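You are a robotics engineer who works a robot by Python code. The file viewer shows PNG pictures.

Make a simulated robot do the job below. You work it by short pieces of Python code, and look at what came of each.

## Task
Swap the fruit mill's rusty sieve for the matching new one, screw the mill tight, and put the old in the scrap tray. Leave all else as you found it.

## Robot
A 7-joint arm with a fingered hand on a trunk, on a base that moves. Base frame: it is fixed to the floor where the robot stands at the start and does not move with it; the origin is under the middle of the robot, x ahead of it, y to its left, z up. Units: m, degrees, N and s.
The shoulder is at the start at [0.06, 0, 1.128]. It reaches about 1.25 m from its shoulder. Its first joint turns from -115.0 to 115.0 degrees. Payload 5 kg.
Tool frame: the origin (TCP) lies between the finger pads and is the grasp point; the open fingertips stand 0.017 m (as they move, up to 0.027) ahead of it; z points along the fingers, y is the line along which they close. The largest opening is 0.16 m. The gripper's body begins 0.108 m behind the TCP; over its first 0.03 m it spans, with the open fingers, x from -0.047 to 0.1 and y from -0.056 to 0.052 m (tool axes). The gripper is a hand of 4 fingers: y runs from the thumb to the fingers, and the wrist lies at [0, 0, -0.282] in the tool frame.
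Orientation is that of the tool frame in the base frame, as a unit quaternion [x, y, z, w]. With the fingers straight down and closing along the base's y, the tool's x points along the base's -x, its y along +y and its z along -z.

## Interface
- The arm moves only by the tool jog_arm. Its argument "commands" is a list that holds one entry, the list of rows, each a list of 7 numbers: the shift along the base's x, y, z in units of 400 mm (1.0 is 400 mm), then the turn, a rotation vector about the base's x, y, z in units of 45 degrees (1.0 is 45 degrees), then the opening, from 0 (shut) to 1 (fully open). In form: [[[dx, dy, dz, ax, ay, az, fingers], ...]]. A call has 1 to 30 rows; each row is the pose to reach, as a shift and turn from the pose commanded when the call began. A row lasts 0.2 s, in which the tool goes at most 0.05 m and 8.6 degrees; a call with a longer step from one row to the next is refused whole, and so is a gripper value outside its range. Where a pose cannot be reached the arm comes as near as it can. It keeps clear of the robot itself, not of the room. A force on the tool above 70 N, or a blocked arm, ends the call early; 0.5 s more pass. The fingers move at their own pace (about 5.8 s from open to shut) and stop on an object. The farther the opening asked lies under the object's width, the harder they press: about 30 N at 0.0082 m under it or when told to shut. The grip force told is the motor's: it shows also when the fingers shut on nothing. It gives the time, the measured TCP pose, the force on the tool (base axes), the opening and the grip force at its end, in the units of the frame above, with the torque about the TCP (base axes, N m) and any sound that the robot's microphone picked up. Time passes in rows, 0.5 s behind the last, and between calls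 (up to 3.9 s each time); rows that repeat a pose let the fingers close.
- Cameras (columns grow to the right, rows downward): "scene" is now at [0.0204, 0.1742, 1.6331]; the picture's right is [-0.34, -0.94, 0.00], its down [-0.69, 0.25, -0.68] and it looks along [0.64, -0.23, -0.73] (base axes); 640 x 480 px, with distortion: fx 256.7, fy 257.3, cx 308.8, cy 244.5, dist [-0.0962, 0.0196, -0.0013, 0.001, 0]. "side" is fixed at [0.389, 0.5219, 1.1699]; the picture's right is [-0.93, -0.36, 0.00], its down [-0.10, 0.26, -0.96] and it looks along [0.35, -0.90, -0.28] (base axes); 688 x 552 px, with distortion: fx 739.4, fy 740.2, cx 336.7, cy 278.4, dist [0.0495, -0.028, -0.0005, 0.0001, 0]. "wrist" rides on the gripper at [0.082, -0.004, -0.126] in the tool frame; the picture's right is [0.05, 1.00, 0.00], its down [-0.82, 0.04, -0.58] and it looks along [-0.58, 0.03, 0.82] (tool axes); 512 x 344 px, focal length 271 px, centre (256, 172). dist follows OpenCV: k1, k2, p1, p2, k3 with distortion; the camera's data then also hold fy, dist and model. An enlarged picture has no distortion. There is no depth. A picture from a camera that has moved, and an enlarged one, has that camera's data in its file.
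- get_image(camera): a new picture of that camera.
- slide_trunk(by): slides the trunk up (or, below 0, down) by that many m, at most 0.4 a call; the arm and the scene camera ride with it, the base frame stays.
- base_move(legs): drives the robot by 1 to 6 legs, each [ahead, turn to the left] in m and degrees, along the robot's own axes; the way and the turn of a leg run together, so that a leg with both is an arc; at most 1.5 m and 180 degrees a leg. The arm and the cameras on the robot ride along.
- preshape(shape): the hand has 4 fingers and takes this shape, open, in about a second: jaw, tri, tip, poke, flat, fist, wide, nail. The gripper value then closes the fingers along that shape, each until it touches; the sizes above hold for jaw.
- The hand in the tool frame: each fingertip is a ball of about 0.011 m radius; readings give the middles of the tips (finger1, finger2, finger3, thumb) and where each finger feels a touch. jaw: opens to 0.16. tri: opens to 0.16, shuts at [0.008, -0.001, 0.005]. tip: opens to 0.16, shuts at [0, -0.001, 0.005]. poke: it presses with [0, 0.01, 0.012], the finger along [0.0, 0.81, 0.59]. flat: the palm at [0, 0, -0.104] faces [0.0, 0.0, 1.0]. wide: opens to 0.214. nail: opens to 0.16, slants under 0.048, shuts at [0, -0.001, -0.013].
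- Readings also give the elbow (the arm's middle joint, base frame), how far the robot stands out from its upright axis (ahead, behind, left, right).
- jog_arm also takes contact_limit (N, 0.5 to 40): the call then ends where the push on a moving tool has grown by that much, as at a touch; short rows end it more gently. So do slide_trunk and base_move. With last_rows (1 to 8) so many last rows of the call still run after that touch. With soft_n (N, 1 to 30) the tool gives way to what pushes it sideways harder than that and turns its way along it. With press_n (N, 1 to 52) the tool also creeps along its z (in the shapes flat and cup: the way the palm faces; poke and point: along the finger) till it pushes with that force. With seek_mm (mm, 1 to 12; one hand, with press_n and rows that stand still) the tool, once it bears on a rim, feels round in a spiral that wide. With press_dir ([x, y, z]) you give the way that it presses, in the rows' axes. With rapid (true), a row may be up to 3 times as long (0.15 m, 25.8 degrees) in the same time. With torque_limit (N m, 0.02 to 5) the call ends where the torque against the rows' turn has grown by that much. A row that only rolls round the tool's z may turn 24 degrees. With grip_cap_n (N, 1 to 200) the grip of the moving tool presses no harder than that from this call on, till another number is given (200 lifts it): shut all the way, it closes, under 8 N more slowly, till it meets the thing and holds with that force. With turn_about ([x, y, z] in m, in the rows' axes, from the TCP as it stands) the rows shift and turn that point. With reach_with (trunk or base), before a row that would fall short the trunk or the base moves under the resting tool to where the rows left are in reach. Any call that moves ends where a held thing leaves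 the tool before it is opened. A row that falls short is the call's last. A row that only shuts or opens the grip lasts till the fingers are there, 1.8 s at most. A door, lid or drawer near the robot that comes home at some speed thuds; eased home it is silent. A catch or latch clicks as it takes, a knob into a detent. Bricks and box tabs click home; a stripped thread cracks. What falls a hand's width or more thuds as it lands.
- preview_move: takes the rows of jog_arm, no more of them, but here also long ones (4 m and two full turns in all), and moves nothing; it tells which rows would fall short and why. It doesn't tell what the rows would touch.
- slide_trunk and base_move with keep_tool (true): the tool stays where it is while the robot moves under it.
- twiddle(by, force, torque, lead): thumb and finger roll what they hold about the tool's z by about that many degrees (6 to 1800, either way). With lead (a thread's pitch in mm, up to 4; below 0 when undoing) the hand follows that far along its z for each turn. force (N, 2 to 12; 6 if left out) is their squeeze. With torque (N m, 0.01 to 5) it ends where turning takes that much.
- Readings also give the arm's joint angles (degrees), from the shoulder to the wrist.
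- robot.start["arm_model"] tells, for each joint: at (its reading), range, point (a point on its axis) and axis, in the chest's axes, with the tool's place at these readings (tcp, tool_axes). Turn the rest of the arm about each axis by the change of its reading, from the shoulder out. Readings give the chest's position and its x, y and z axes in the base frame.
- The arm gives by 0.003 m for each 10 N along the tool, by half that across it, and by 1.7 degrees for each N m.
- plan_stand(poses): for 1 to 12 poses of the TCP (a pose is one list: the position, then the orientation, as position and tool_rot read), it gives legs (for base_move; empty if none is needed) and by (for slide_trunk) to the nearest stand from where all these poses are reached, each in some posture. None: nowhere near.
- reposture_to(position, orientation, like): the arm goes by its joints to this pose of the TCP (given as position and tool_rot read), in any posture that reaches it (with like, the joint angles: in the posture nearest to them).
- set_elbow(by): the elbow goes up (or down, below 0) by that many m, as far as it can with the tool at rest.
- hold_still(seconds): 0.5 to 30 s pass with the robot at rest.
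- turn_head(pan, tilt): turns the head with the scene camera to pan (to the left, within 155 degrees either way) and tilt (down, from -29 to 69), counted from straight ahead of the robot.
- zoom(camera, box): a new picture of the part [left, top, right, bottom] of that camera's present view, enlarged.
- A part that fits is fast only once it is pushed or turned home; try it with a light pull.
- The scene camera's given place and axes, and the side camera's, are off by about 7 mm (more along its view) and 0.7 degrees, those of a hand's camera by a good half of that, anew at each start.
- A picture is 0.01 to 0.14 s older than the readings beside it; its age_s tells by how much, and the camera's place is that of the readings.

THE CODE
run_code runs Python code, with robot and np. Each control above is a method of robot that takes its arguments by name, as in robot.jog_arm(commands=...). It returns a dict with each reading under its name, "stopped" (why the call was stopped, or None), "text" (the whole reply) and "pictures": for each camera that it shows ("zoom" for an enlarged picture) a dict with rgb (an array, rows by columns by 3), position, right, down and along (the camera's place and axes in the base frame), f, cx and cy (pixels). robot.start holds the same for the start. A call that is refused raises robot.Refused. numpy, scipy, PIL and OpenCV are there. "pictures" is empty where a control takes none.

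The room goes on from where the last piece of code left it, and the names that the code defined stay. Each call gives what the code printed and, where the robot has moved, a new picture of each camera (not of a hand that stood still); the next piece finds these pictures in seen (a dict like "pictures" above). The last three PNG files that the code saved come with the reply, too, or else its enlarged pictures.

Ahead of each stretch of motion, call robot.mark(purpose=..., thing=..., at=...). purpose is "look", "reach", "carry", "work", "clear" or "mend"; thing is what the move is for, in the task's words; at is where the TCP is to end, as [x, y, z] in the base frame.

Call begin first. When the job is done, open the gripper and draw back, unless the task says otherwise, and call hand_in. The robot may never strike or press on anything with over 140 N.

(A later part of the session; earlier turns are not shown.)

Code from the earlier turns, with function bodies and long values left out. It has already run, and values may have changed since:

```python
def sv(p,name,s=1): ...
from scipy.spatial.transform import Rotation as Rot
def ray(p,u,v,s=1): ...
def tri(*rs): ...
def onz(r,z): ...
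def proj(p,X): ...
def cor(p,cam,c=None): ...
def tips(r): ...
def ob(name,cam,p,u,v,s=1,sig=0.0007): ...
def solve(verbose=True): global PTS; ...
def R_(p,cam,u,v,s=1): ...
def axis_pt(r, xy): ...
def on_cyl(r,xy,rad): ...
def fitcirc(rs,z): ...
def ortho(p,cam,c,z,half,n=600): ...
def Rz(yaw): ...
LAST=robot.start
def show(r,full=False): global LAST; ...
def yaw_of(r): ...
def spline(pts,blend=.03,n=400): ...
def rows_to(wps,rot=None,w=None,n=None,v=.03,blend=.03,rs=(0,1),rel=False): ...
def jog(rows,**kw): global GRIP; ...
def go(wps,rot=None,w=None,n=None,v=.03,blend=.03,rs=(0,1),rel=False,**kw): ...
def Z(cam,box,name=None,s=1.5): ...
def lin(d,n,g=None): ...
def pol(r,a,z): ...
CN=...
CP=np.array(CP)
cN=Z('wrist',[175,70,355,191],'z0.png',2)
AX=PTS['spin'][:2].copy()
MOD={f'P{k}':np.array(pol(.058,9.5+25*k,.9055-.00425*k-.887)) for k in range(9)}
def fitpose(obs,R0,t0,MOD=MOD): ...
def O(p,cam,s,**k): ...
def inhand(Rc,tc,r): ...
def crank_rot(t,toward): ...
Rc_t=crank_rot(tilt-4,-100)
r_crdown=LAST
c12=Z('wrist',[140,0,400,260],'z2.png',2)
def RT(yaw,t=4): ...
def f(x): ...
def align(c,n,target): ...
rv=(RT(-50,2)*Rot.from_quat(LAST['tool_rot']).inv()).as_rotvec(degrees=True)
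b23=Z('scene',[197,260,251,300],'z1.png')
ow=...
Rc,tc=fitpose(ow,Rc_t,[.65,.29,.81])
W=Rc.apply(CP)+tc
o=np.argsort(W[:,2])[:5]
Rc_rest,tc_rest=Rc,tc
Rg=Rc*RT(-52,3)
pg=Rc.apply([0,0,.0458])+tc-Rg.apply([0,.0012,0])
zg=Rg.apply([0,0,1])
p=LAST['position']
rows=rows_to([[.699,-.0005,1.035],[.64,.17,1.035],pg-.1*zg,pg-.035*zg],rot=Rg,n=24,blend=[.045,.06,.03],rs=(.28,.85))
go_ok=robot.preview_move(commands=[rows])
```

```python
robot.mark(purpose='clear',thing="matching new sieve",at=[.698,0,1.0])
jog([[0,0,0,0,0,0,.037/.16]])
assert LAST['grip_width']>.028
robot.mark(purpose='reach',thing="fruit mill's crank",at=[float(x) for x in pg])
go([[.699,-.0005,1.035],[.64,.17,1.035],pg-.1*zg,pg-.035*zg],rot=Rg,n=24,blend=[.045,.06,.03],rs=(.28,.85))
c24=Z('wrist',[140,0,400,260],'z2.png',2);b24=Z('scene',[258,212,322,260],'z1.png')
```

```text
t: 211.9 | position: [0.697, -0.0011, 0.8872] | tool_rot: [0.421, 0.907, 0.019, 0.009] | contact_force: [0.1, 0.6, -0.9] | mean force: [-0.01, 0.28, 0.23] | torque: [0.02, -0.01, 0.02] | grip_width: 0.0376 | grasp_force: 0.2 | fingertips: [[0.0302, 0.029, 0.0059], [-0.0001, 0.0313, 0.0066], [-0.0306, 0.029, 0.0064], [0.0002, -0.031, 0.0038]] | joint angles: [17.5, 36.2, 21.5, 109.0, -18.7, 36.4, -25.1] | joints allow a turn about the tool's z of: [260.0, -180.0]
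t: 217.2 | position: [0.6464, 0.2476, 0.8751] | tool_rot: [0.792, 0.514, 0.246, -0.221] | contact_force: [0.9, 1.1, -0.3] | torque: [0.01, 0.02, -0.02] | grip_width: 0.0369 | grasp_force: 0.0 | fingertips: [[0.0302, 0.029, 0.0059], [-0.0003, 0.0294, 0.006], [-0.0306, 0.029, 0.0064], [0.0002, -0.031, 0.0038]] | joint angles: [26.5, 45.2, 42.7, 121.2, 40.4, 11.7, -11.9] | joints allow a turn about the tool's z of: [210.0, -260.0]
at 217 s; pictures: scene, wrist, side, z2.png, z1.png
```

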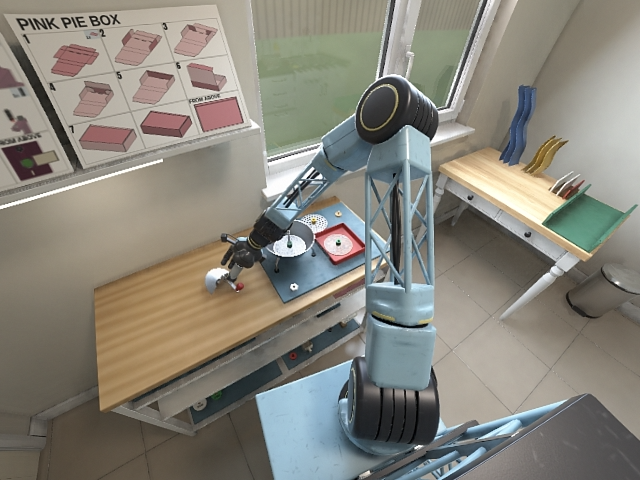

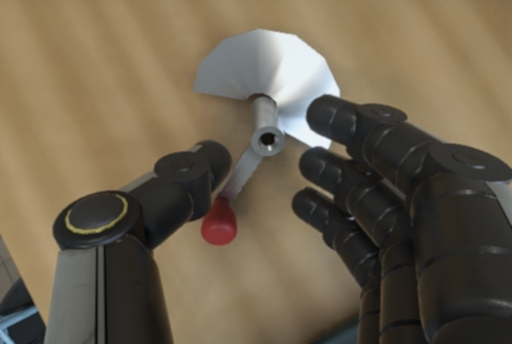

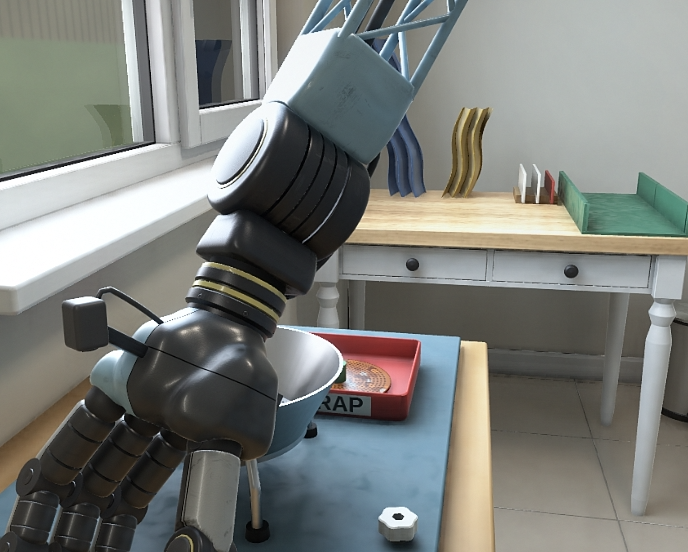

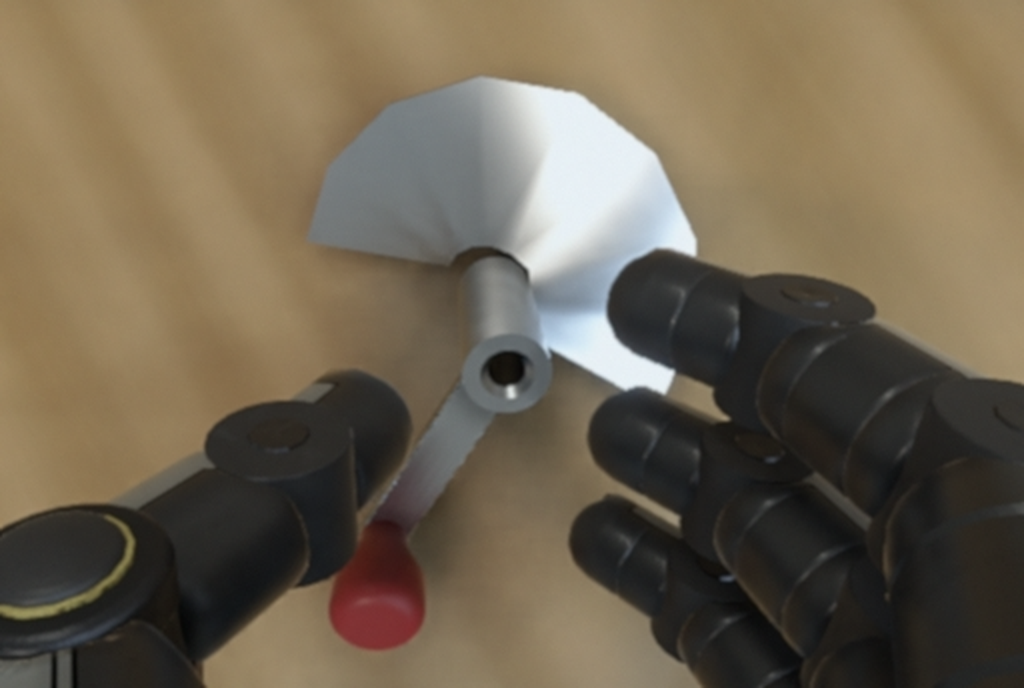

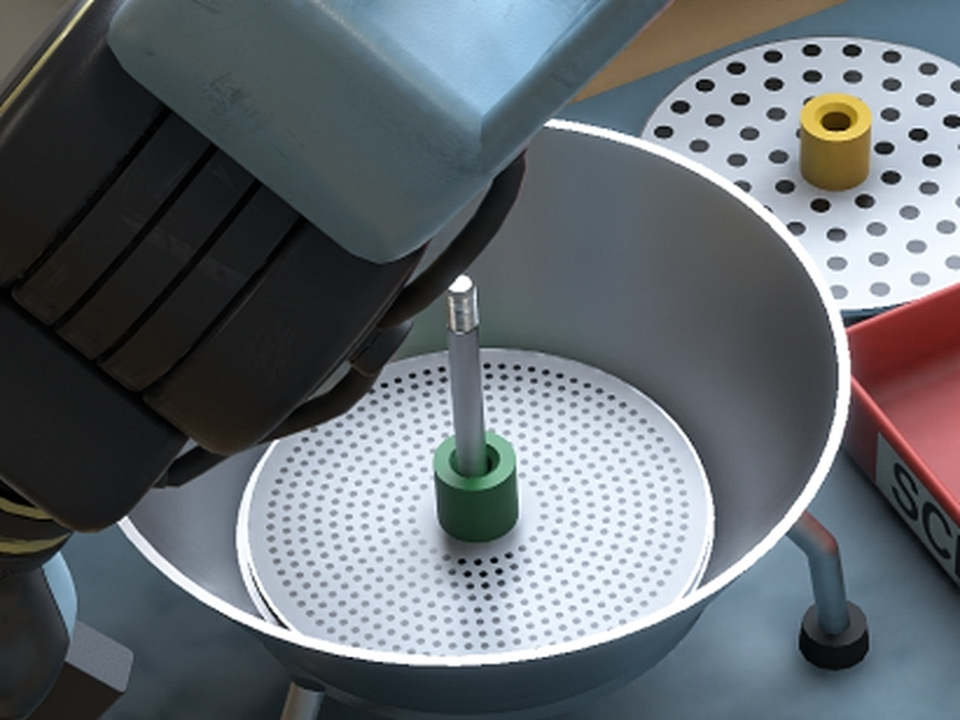

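```python
ow2=O(c24,'wrist',2,P8=(307,240),P7=(326,167),P6=(390,106),P5=(482,76),P4=(579,93),P3=(657,155),P2=(697,241),top=(507,374))
Rc,tc=fitpose(ow+ow2,Rc_rest,tc_rest);print(tc,Rc.apply(MOD['top'])+tc)
pg=Rc.apply([0,0,.0458])+tc-Rg.apply([0,.0008,0]);print(pg)
go([pg],rot=Rg,w=.033,n=8,contact_limit=4)
assert LAST['stopped'] is None
jog([[0,0,0,0,0,0,0]],grip_cap_n=18)
c25=Z('wrist',[150,20,400,300],'z2.png',2)
```

```text
res mm [('P8', 0.2), ('P7', 1.0), ('P6', 0.8), ('P5', 0.4), ('P4', 0.3), ('P3', 0.3), ('P2', 0.6), ('P0', 0.3), ('Q8', 2.5), ('top', 0.6), ('P8', 1.0), ('P7', 0.2), ('P6', 0.6), ('P5', 0.6), ('P4', 0.6), ('P3', 0.8), ('P2', 1.0), ('top', 0.5)]
[0.6586 0.2967 0.8103] [0.6525 0.2655 0.8499]
[0.6524 0.2688 0.8461]
t: 219.4 | position: [0.6515, 0.2701, 0.8455] | tool_rot: [0.794, 0.512, 0.247, -0.216] | contact_force: [-0.6, -1.5, 0.1] | torque: [0.02, -0.02, 0.01] | grip_width: 0.0329 | grasp_force: 0.1 | fingertips: [[0.0297, 0.026, 0.0064], [0.0003, 0.0272, 0.006], [-0.03, 0.0267, 0.0063], [-0.0003, -0.0291, 0.0037]] | joint angles: [24.5, 49.6, 43.3, 120.0, 40.4, 7.0, -12.5] | joints allow a turn about the tool's z of: [220.0, -270.0]
t: 221.9 | position: [0.6516, 0.2702, 0.8459] | tool_rot: [0.793, 0.513, 0.247, -0.214] | contact_force: [0.8, -0.5, 0.0] | mean force: [-0.11, 0.18, 0.05] | torque: [-0.05, -0.09, 0.07] | grip_width: 0.0083 | grasp_force: 18.3 | fingertips: [[0.0306, -0.0003, 0.0025], [-0.0001, 0.0221, 0.0071], [-0.0309, 0.0038, 0.0049], [0.0001, -0.0163, 0.0034]] | touch: [-, [-0.0004, 0.015, 0.0063], [-0.0259, -0.0029, 0.0035], [0.0, -0.0077, 0.0026]] | joint angles: [23.9, 49.2, 42.8, 120.0, 40.4, 7.0, -12.3] | joints allow a turn about the tool's z of: [220.0, -270.0]
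at 222 s; pictures: scene, wrist, side, z2.png
```

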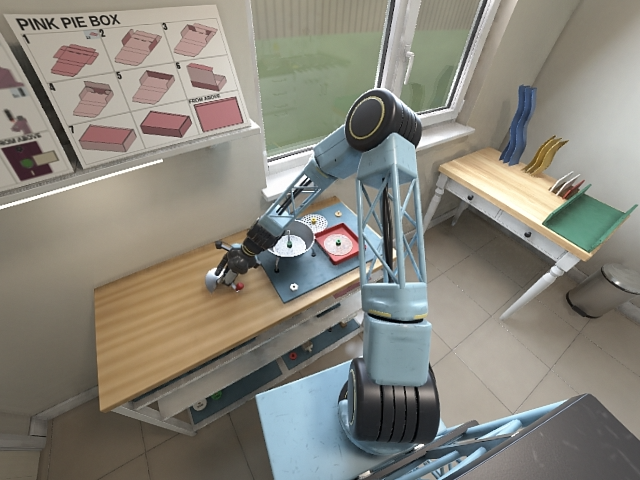

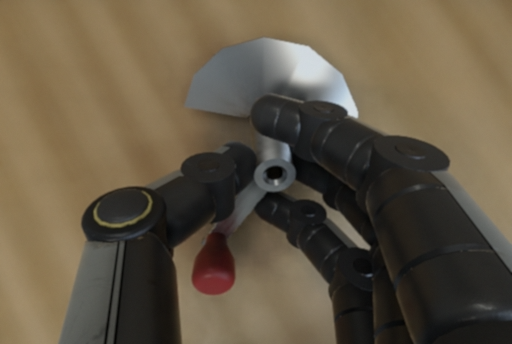

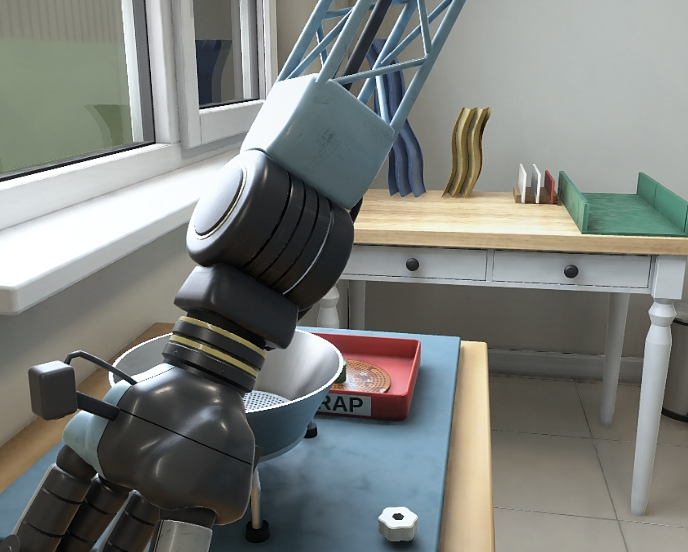

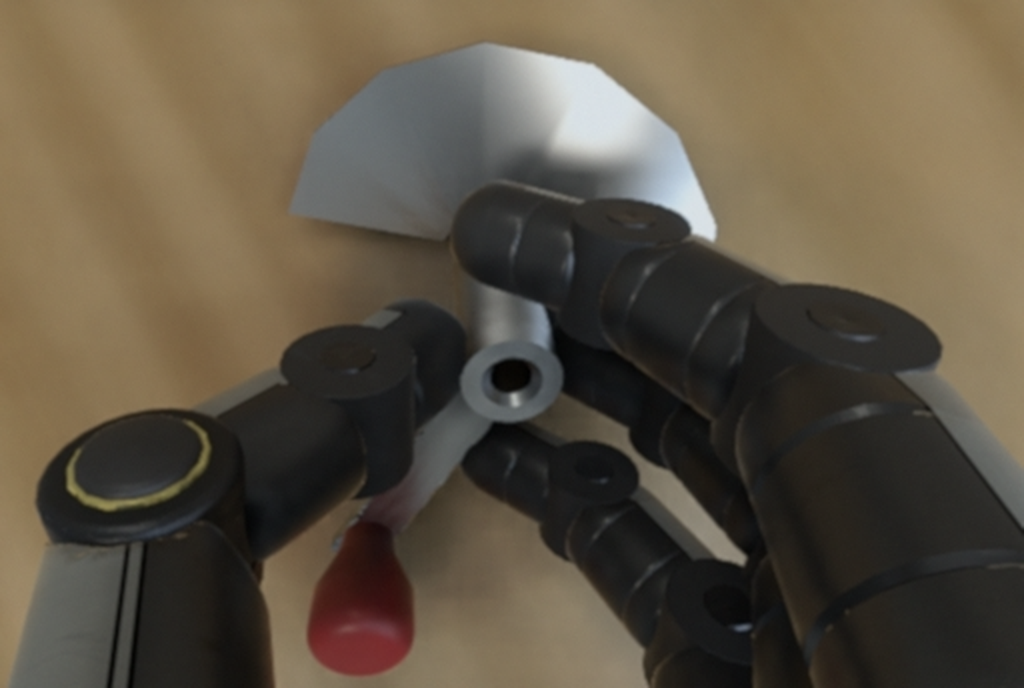

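```python
robot.mark(purpose='carry',thing="fruit mill's crank",at=[.698,-.002,.934])
p=LAST['position']
go([[p[0],p[1],1.05],[.698,-.002,1.04],[.698,-.002,1.028]],rot=RT(-52,3),n=27,blend=[.1,.01],rs=(.1,.8))
a26=Z('side',[130,180,330,340],'z0.png');c26=Z('wrist',[150,20,400,300],'z2.png',2);b26=Z('scene',[258,200,318,245],'z1.png')
```

```text
t: 227.7 | position: [0.6992, -0.0013, 1.0274] | tool_rot: [0.438, 0.899, 0.023, 0.011] | contact_force: [0.2, 0.1, -1.9] | torque: [0.0, 0.03, 0.01] | grip_width: 0.0061 | grasp_force: 17.7 | fingertips: [[0.0302, -0.0011, 0.0037], [0.0001, 0.0221, 0.0069], [-0.0309, 0.0038, 0.0049], [0.0001, -0.0163, 0.0034]] | touch: [-, [0.0004, 0.0147, 0.0052], [-0.0259, -0.0039, 0.0041], [-0.001, -0.0072, 0.0044]] | joint angles: [15.3, 24.8, 18.1, 105.1, -7.5, 49.1, -32.3] | joints allow a turn about the tool's z of: [260.0, -180.0]
at 228 s; pictures: scene, wrist, side, z0.png, z2.png, z1.png
```

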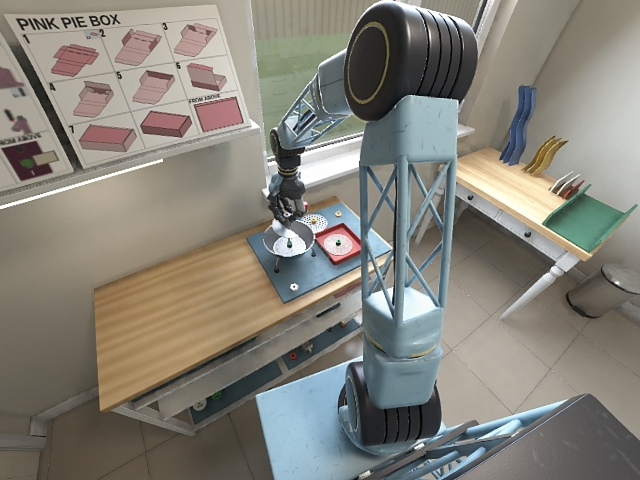

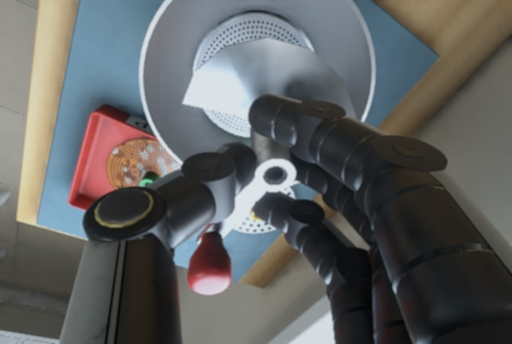

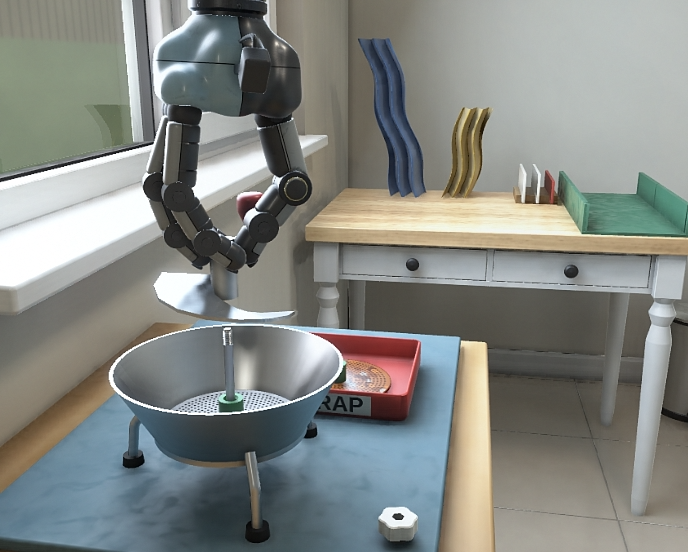

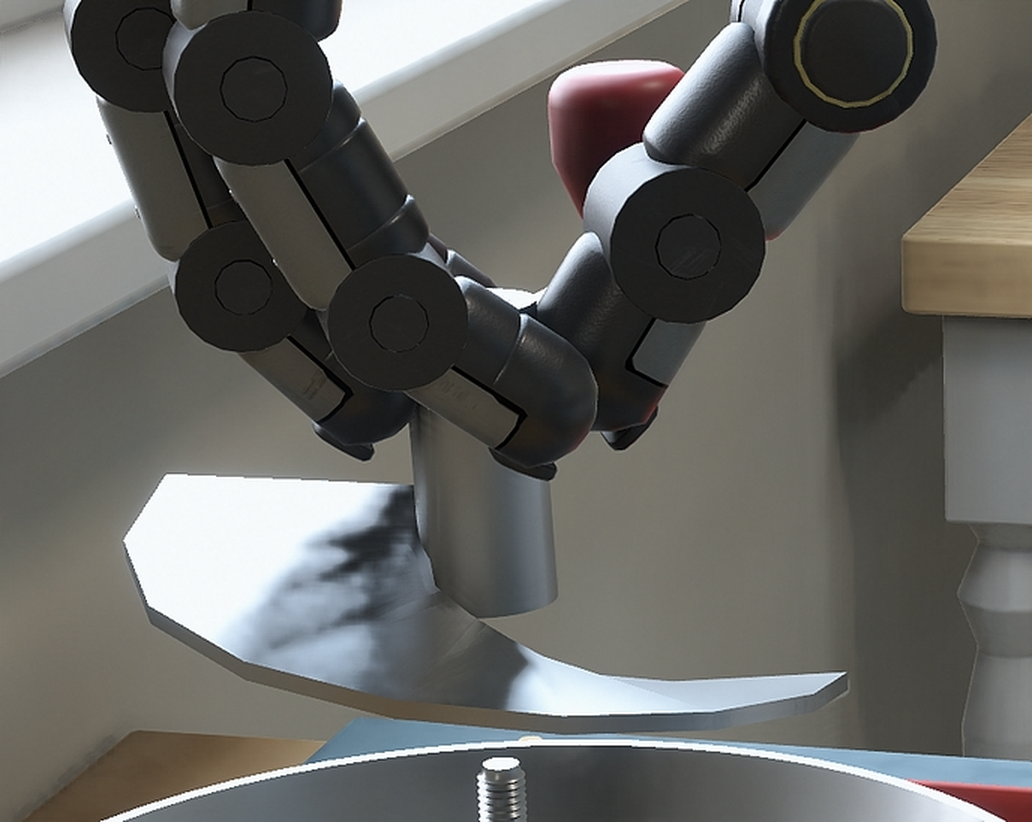

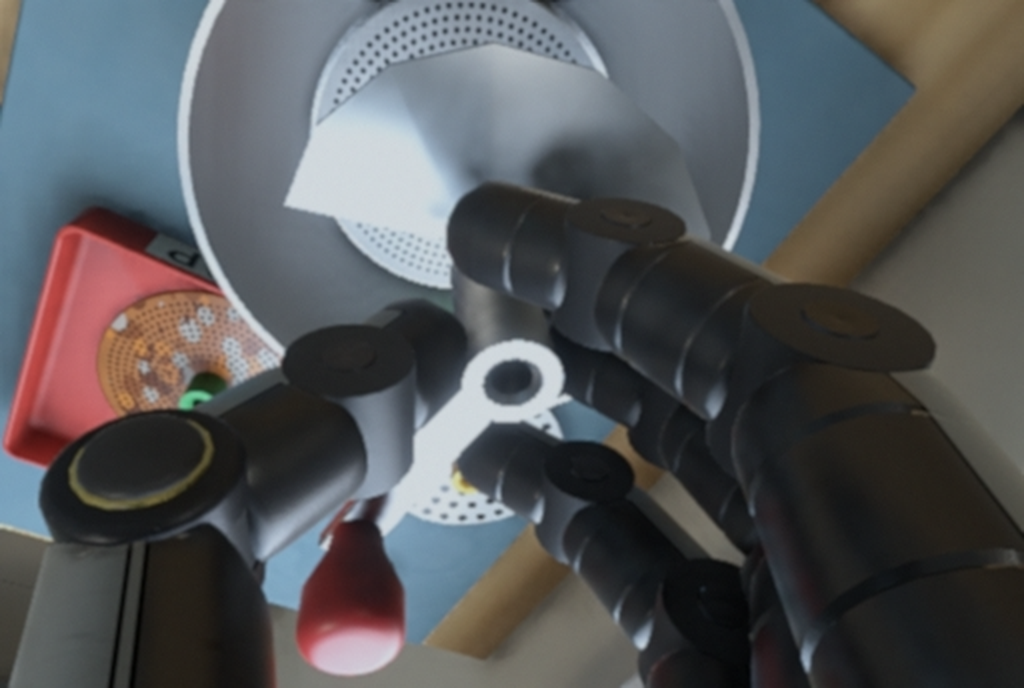

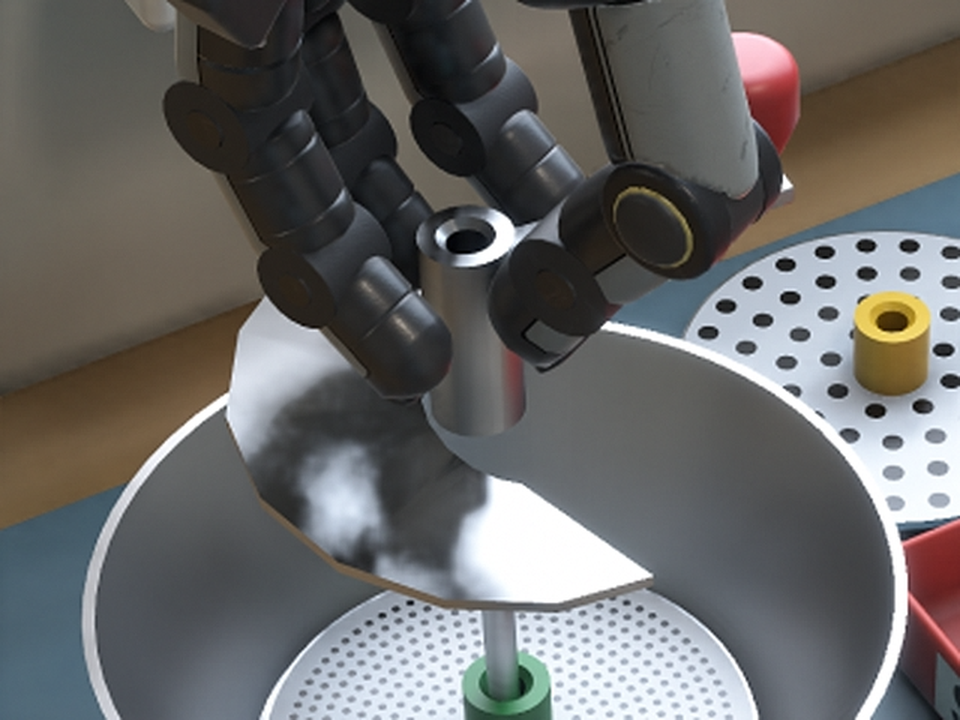

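```python
oa=O(a26,'side',1.5,P0=(166,475),P1=(123,541),P2=(146,604),P3=(245,661),P4=(389,697),P7=(805,697),P8=(847,672),bot=(491,595))
ow=O(c26,'wrist',2,P8=(285,206),P7=(313,128),P6=(386,68),P5=(493,43),P4=(598,73),P3=(679,146),top=(513,381))
os_=O(b26,'scene',1.5,P8=(653,575),P7=(557,604),P6=(441,600),P5=(335,564),P4=(258,496),P3=(226,413),top=(466,236),bot=(477,402))
Rc,tc=fitpose(oa+ow+os_,Rot.identity(),[.7,0,.98]);print(Rc.as_rotvec(degrees=True),tc,Rc.apply(MOD['top'])+tc)
print('bot',tri(oa[-1][1],os_[-1][1]),'top',tri(ow[-1][1],os_[-2][1]))
print('spindle',axis_pt(R_(a26,'side',501,764,1.5),AX),axis_pt(R_(b26,'scene',501,635,1.5),AX))
```

```text
res mm [('P0', 0.4), ('P1', 0.5), ('P2', 0.1), ('P3', 0.5), ('P4', 0.7), ('P7', 1.2), ('P8', 0.2), ('bot', 0.6), ('P8', 0.7), ('P7', 1.0), ('P6', 1.4), ('P5', 0.7), ('P4', 1.0), ('P3', 0.9), ('top', 0.5), ('P8', 0.4), ('P7', 0.6), ('P6', 0.9), ('P5', 1.0), ('P4', 0.7), ('P3', 0.3), ('top', 0.9), ('bot', 0.7)]
[-0.0451  1.4538 -4.1998] [ 0.7002 -0.0002  0.982 ] [ 0.7014 -0.0002  1.0328]
bot (array([0.6996, 0.0005, 0.983 ]), [0.0002, 0.0002]) top (array([ 0.7023, -0.0003,  1.031 ]), [0.0001, 0.0001])
spindle (np.float64(0.953), 0.0001) (np.float64(0.9052), -0.0006)
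at 228 s; pictures: none, as the robot has not moved
```

```python
pt,Rt=align([.7,0,.9825],[.03,0,1],[AX[0],AX[1],.958]);print(pt)
go([pt],rot=Rt,n=5)
d=pt-np.array(LAST['position'])
rows=lin([0,0,-.075],25)
for q in rows: q[0]=float(d[0]*.5/.4);q[1]=float(d[1]*.5/.4)
jog(rows,contact_limit=4)
a27=Z('side',[150,280,300,400],'z0.png');c27=Z('wrist',[150,20,400,300],'z2.png',2)
```

```text
[ 0.6975 -0.002   1.0029]
t: 229.0 | position: [0.6962, -0.0013, 1.0024] | tool_rot: [0.436, 0.899, 0.029, 0.026] | contact_force: [0.0, 0.4, -1.6] | torque: [0.0, 0.01, -0.05] | grip_width: 0.0059 | grasp_force: 18.3 | fingertips: [[0.0302, -0.0011, 0.0037], [0.0002, 0.0216, 0.0059], [-0.0299, 0.0034, 0.0055], [-0.0003, -0.0171, 0.0032]] | touch: [-, [0.0, 0.0137, 0.006], [-0.0264, -0.0042, 0.0047], [-0.0019, -0.007, 0.0038]] | joint angles: [15.0, 25.4, 17.6, 107.8, -8.4, 44.0, -31.6] | joints allow a turn about the tool's z of: [260.0, -180.0]
t: 234.6 | position: [0.697, -0.0026, 0.9318] | tool_rot: [0.436, 0.899, 0.029, 0.026] | contact_force: [-0.7, 1.3, -0.3] | torque: [0.01, 0.02, 0.03] | grip_width: 0.0059 | grasp_force: 17.8 | fingertips: [[0.0302, -0.0011, 0.0037], [0.0002, 0.0216, 0.0059], [-0.0299, 0.0034, 0.0055], [-0.0003, -0.0171, 0.0032]] | touch: [-, [-0.0005, 0.0139, 0.0059], [-0.0262, -0.0044, 0.0055], [-0.0028, -0.0072, 0.0036]] | joint angles: [13.5, 30.8, 15.7, 109.7, -10.6, 36.8, -30.1] | joints allow a turn about the tool's z of: [260.0, -180.0] | stopped in row 25: the force on the tool changed by as much as was asked; the commanded pose now lies on the row's line, as far along as the tool got
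at 235 s; pictures: scene, wrist, side, z0.png, z2.png
```

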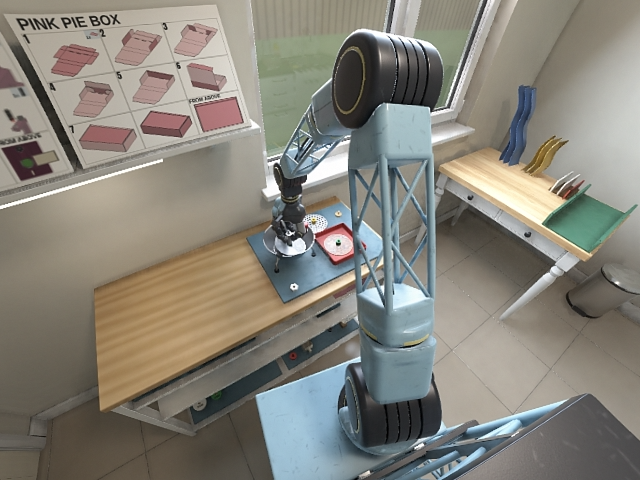

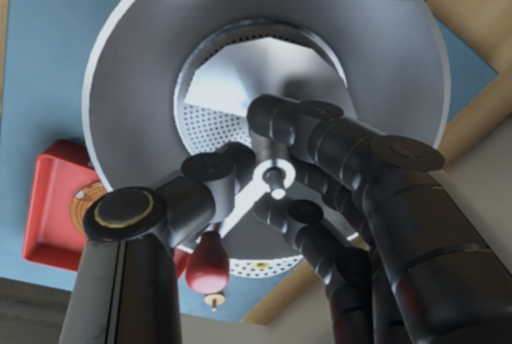

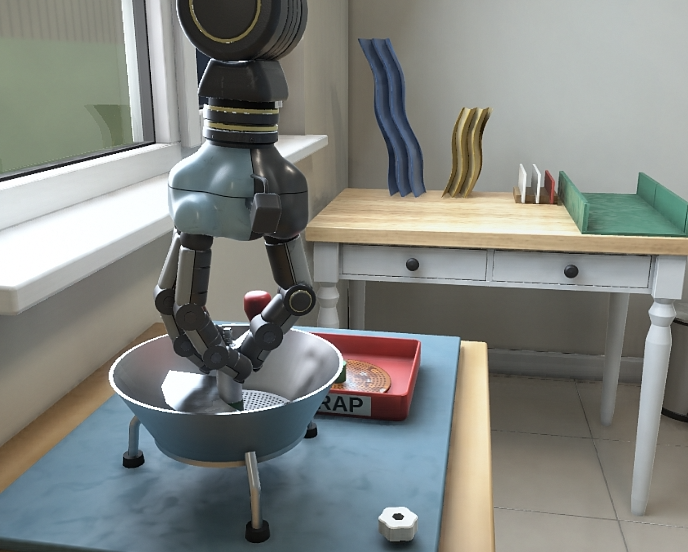

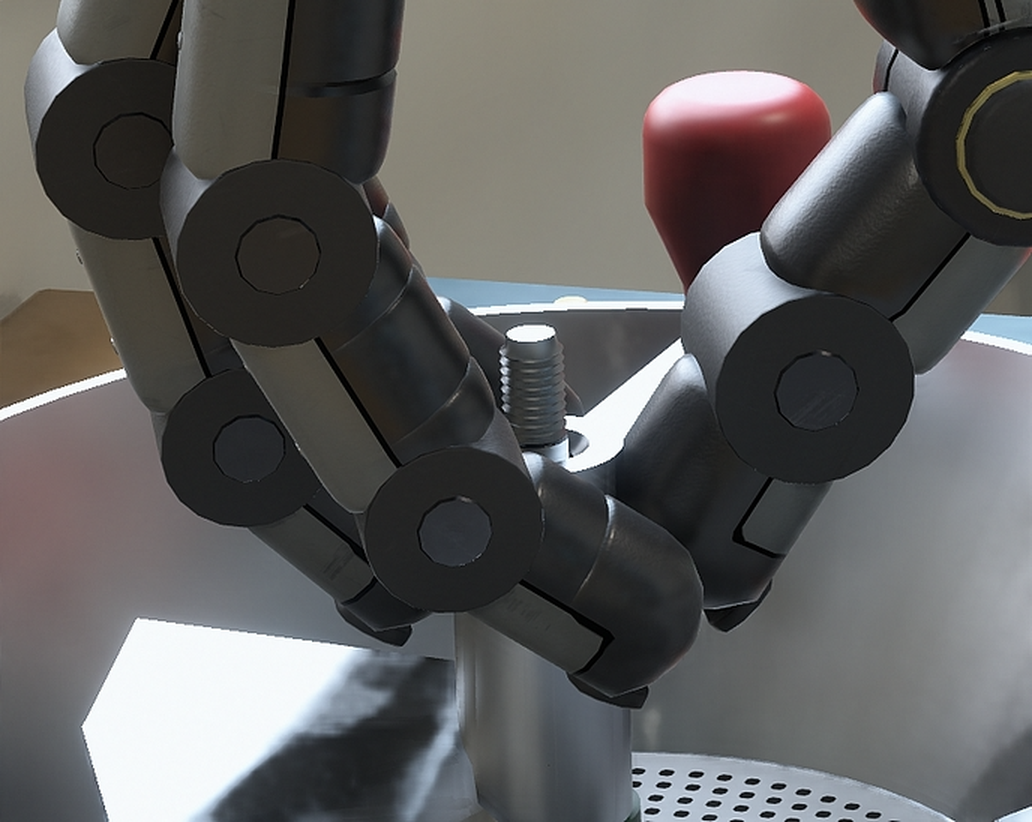

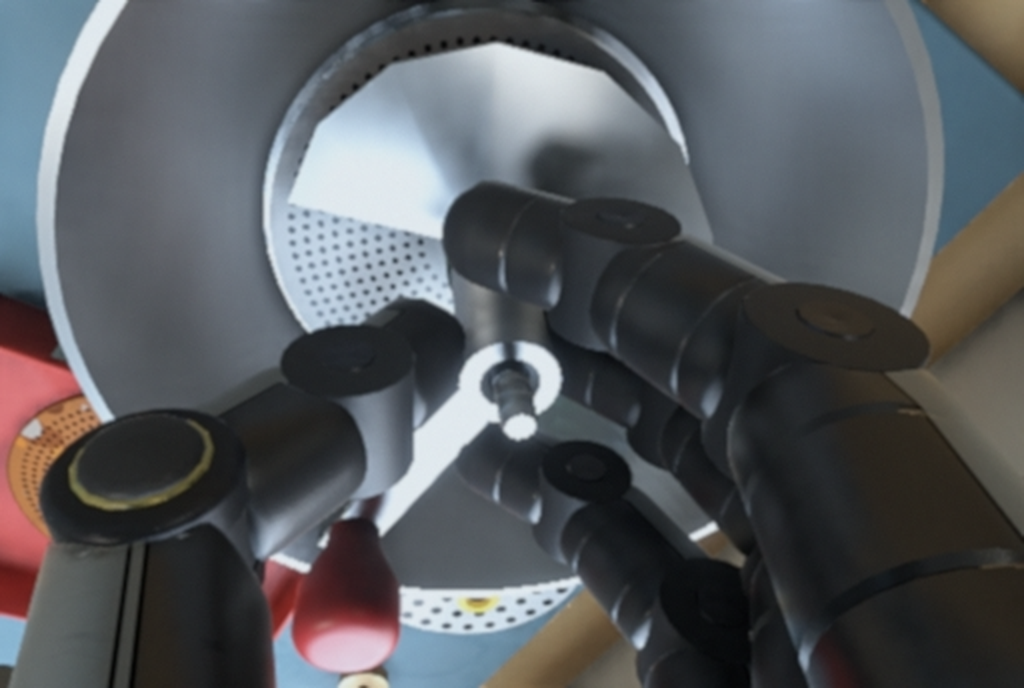

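```python
N=PTS['nutmat'];print(N)
angs=[]
for u,v in [(637,386),(552,481),(435,469),(376,365),(455,263),(592,282)]:
    d=onz(R_(cN,'wrist',u,v,2),N[2]-.001)-N;angs.append(np.degrees(np.arctan2(d[1],d[0])))
lobe=np.degrees(np.angle(np.mean(np.exp(6j*np.radians(angs)))))/6;print(angs,lobe)
yawN=((lobe+30-90)+60)%60-60;print(yawN)
robot.mark(purpose='clear',thing="fruit mill's crank",at=[.69,0,1.015])
jog([[0,0,0,0,0,0,.036/.16]])
assert LAST['grip_width']>.028
go([[.698,-.001,1.0],[.68,.003,1.018]],rot=RT(-50,2),n=7,blend=.02)
robot.mark(purpose='reach',thing="fruit mill's nut",at=[float(N[0]),float(N[1]),.833])
show(robot.preshape(shape='tip'));GRIP=1.0
go([[N[0],N[1],1.02],[N[0],N[1],.858]],rot=RT(yawN,2),w=.04,n=25,blend=.06,rs=(0,.6))
c28=Z('wrist',[175,80,355,201],'z2.png',2);a28=Z('side',[185,290,295,378],'z0.png')
```

```text
[0.5338 0.0343 0.8319]
[np.float64(86.63478692605257), np.float64(24.216285569240195), np.float64(-30.201733752243122), np.float64(-90.74589582031878), np.float64(-153.0402958043715), np.float64(143.81226366696615)] 26.779321771732132
-33.22067822826787
t: 236.3 | position: [0.6971, -0.0027, 0.9319] | tool_rot: [0.436, 0.899, 0.029, 0.026] | contact_force: [-0.1, 0.1, -0.5] | mean force: [-0.18, 0.2, 0.17] | torque: [-0.02, -0.02, -0.02] | grip_width: 0.0372 | grasp_force: 0.1 | fingertips: [[0.0299, 0.028, 0.0059], [0.0002, 0.0344, 0.0057], [-0.0296, 0.028, 0.0068], [-0.0002, -0.0306, 0.0041]] | joint angles: [13.5, 30.8, 15.7, 109.7, -10.6, 36.8, -30.1] | joints allow a turn about the tool's z of: [260.0, -180.0]
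t: 238.2 | position: [0.6795, 0.0025, 1.0178] | tool_rot: [0.424, 0.906, 0.016, 0.005] | contact_force: [0.0, 0.5, -0.3] | torque: [-0.01, 0.0, 0.02] | grip_width: 0.0365 | grasp_force: 0.1 | fingertips: [[0.0297, 0.0286, 0.0058], [0.0001, 0.0281, 0.0058], [-0.0296, 0.028, 0.0068], [-0.0002, -0.0306, 0.0041]] | joint angles: [14.8, 24.1, 18.0, 107.6, -7.9, 48.2, -33.0] | joints allow a turn about the tool's z of: [260.0, -180.0]
t: 239.1 | position: [0.6795, 0.0025, 1.0178] | tool_rot: [0.424, 0.906, 0.016, 0.005] | contact_force: [0.1, -0.7, -0.6] | torque: [-0.02, 0.02, -0.01] | grip_width: 0.1599 | grasp_force: 0.2 | fingertips: [[0.0296, 0.1164, -0.0097], [0.0, 0.089, 0.0067], [-0.0296, 0.1151, -0.0071], [-0.0004, -0.0889, 0.0065]] | joint angles: [14.8, 24.1, 18.0, 107.6, -7.9, 48.2, -33.0]
t: 244.6 | position: [0.5349, 0.0329, 0.858] | tool_rot: [0.287, 0.958, 0.017, 0.006] | contact_force: [0.1, -0.7, 0.3] | torque: [-0.01, -0.04, 0.0] | grip_width: 0.0407 | grasp_force: 0.0 | fingertips: [[0.0297, 0.1254, -0.0145], [0.0003, 0.0316, 0.0059], [-0.0298, 0.1216, -0.0129], [-0.0001, -0.0333, 0.004]] | joint angles: [10.5, 27.4, 15.4, 132.3, -15.5, 20.5, -38.9] | joints allow a turn about the tool's z of: [290.0, -180.0]
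at 245 s; pictures: scene, wrist, side, z2.png, z0.png
```

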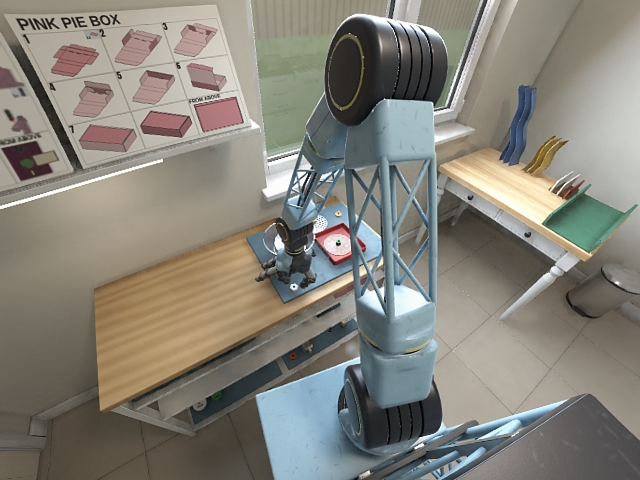

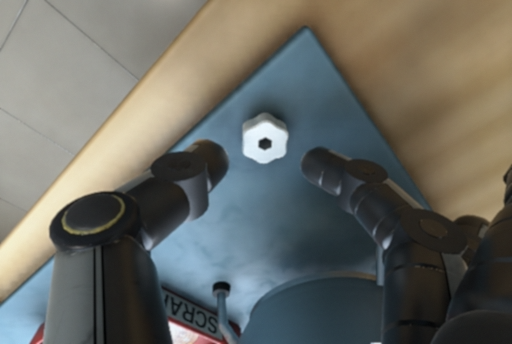

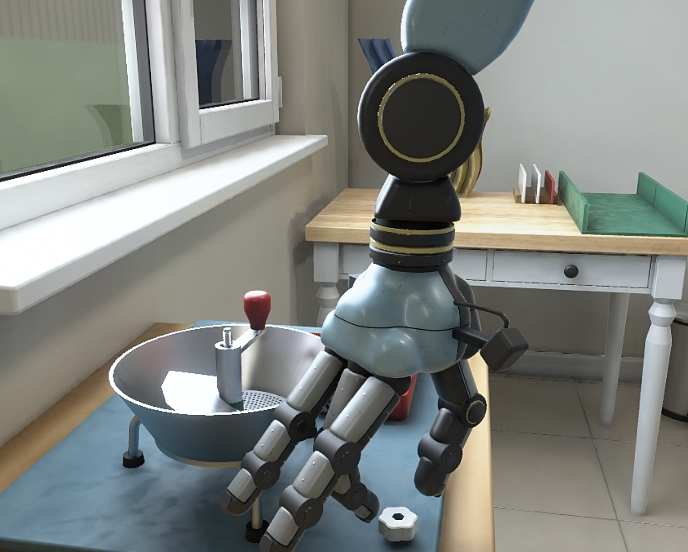

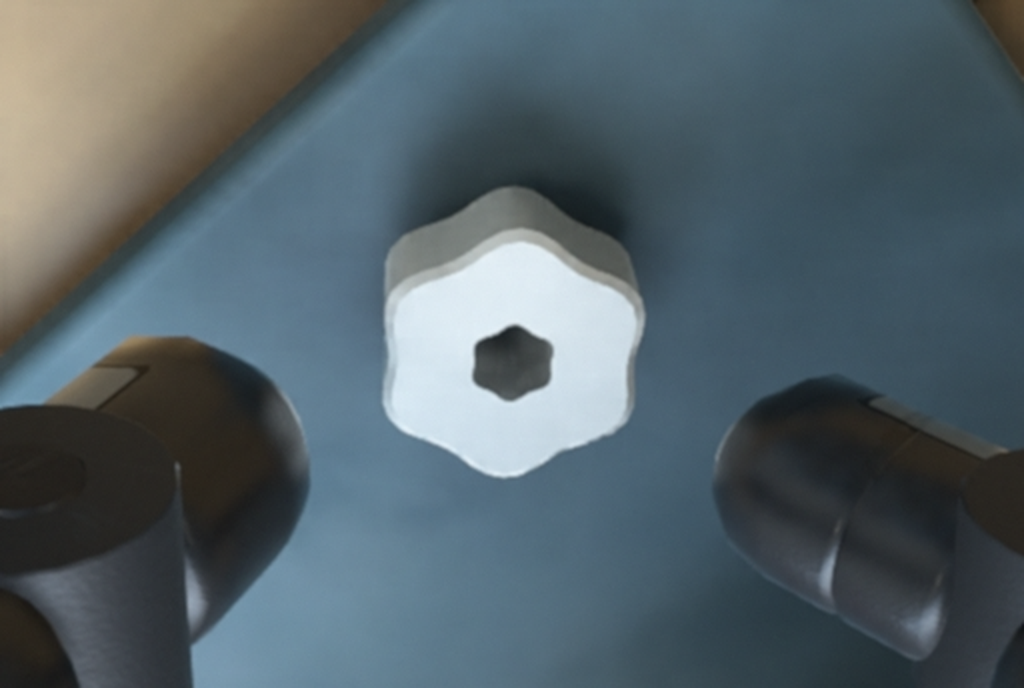

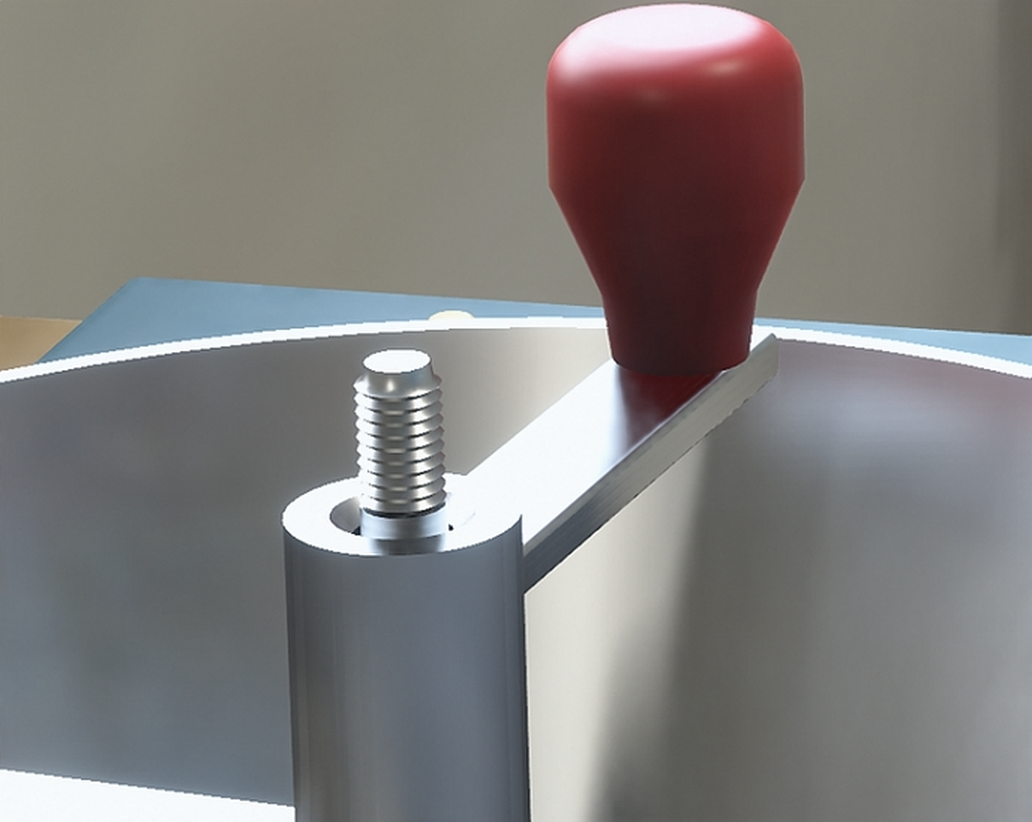

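```python
Nw=onz(R_(c28,'wrist',513,363,2),N[2]);print(Nw)
yv=Rz(yawN).apply([0,1,0]);t=(N+Nw)/2+.0003*yv
go([[t[0],t[1],.8325]],rot=Rz(yawN),w=.032,n=7,contact_limit=3)
jog([[0,0,0,0,0,0,0]],grip_cap_n=7)
c29=Z('wrist',[175,110,355,231],'z2.png',2);b29=Z('scene',[270,265,320,303],'z1.png')
```

```text
[0.5335 0.0358 0.8319]
t: 246.8 | position: [0.5329, 0.0376, 0.8335] | tool_rot: [0.284, 0.959, 0.0, 0.001] | contact_force: [-0.4, -0.1, 2.4] | torque: [-0.01, 0.01, 0.03] | grip_width: 0.0326 | grasp_force: 0.0 | fingertips: [[0.0295, 0.1224, -0.0126], [-0.0001, 0.0262, 0.0063], [-0.0298, 0.1216, -0.0129], [0.0003, -0.0293, 0.0038]] | touch: [-, [0.0019, 0.0254, 0.0189], -, -] | joint angles: [5.9, 30.3, 11.7, 131.5, -17.9, 19.5, -35.7] | joints allow a turn about the tool's z of: [290.0, -180.0] | stopped in row 7: the force on the tool changed by as much as was asked; the commanded pose now lies on the row's line, as far along as the tool got
t: 247.9 | position: [0.5328, 0.0375, 0.8334] | tool_rot: [0.284, 0.959, 0.0, 0.001] | contact_force: [0.3, 0.0, -0.1] | mean force: [-0.07, -0.15, 1.03] | torque: [0.01, -0.02, 0.0] | grip_width: 0.0286 | grasp_force: 7.2 | fingertips: [[0.0302, 0.1131, -0.0048], [0.0002, 0.023, 0.0052], [-0.03, 0.1121, -0.0042], [0.0001, -0.0276, 0.004]] | touch: [-, [-0.0002, 0.0153, 0.0056], -, [0.0013, -0.0178, 0.0051]] | joint angles: [5.9, 30.3, 11.7, 131.5, -18.0, 19.5, -35.7] | joints allow a turn about the tool's z of: [290.0, -180.0]
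at 248 s; pictures: scene, wrist, side, z2.png, z1.png
```

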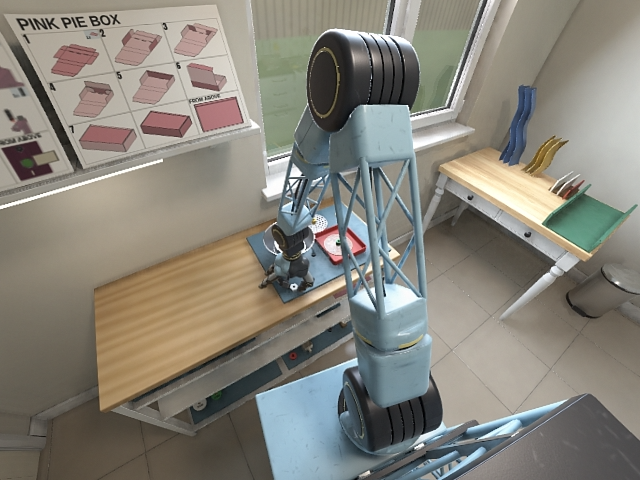

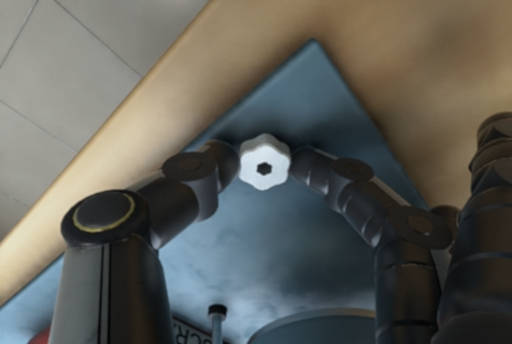

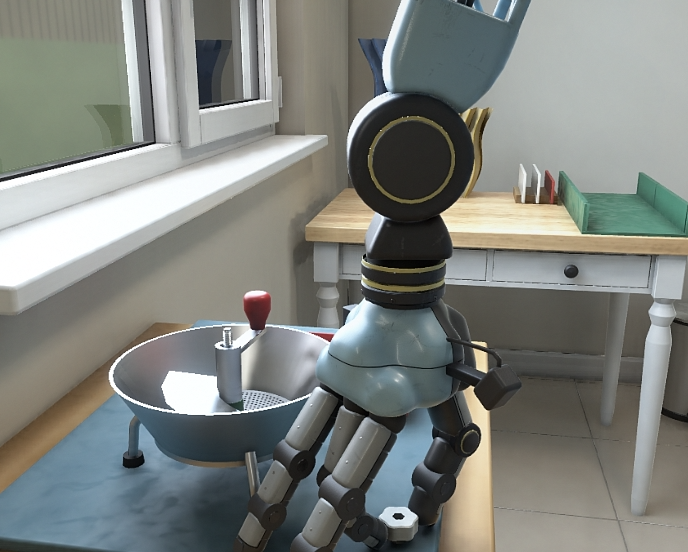

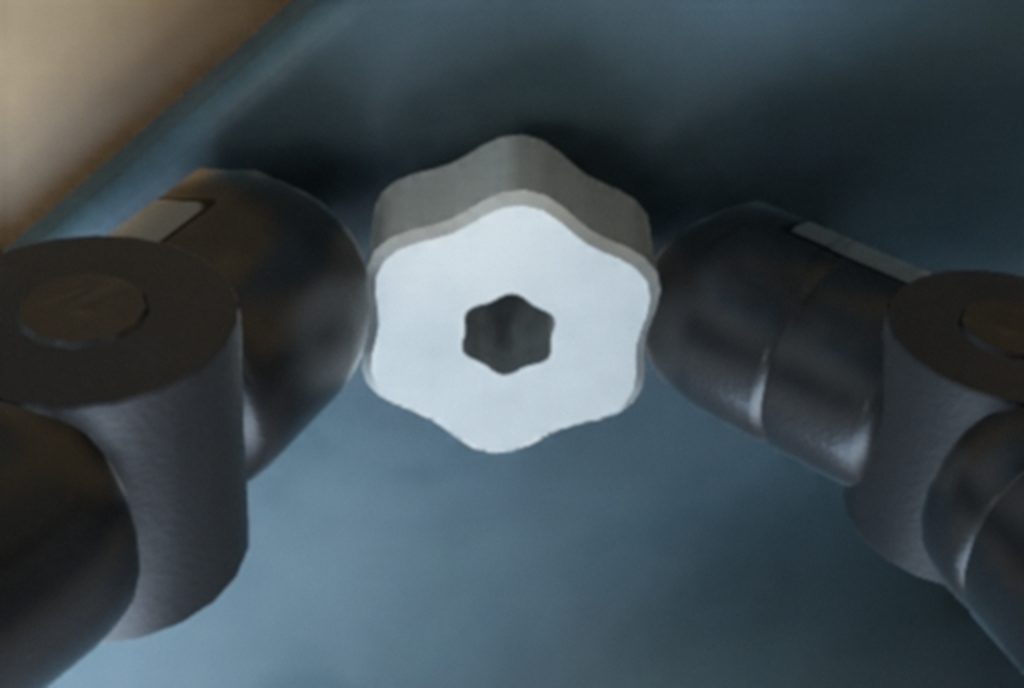

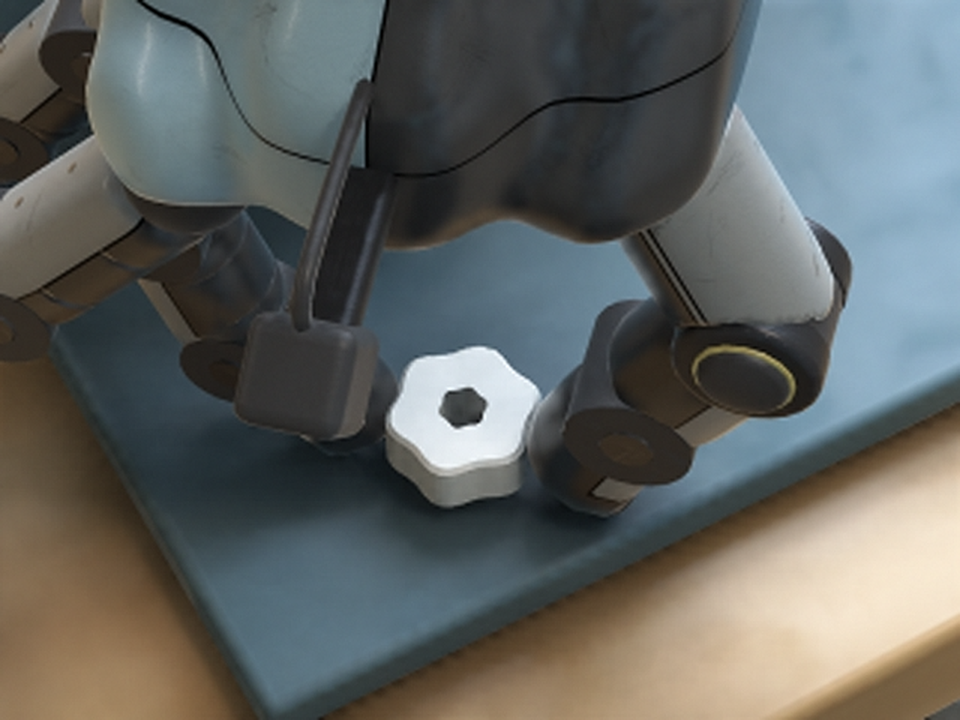

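```python
robot.mark(purpose='carry',thing="fruit mill's nut",at=[.7,-.0005,.966])
jog([[0,0,0,0,0,0,0]]+[[0,0,z/.4,0,0,0,0] for z in (.002,.007,.015)])
assert LAST['stopped'] is None and 'touch' in LAST and LAST['grip_width']>.02
p=LAST['position']
go([[p[0],p[1],1.015],[.7,-.0005,1.015],[.7,-.0005,.983]],rot=Rz(-45),n=19,blend=[.06,.03],rs=(.4,.9))
a30=Z('side',[170,265,290,361],'z0.png');c30=Z('wrist',[175,110,355,231],'z2.png',2);b30=Z('scene',[268,210,312,243],'z1.png')
```

```text
t: 249.2 | position: [0.533, 0.0377, 0.849] | tool_rot: [0.284, 0.959, 0.0, 0.001] | contact_force: [-0.1, -1.1, 0.0] | torque: [-0.01, -0.02, 0.0] | grip_width: 0.0285 | grasp_force: 7.2 | fingertips: [[0.0302, 0.1084, -0.0035], [0.0002, 0.023, 0.0052], [-0.0303, 0.0954, 0.0046], [0.0001, -0.0276, 0.004]] | touch: [-, [-0.0001, 0.0152, 0.0065], -, [0.0009, -0.016, 0.0042]] | joint angles: [6.8, 28.5, 12.9, 131.5, -17.1, 21.3, -36.4] | joints allow a turn about the tool's z of: [290.0, -180.0]
t: 253.4 | position: [0.7, -0.0016, 0.9806] | tool_rot: [0.384, 0.923, 0.001, -0.001] | contact_force: [0.1, 0.3, 0.1] | torque: [0.04, 0.0, 0.02] | grip_width: 0.0269 | grasp_force: 7.0 | fingertips: [[0.0302, 0.1084, -0.0035], [0.0002, 0.023, 0.0052], [-0.0301, 0.0938, 0.0038], [-0.0001, -0.0265, 0.0034]] | touch: [-, [-0.0001, 0.0153, 0.0063], -, [0.001, -0.0161, 0.0036]] | joint angles: [11.8, 28.9, 15.0, 104.8, -9.7, 47.6, -36.9] | joints allow a turn about the tool's z of: [270.0, -180.0]
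at 253 s; pictures: scene, wrist, side, z0.png, z2.png, z1.png
```

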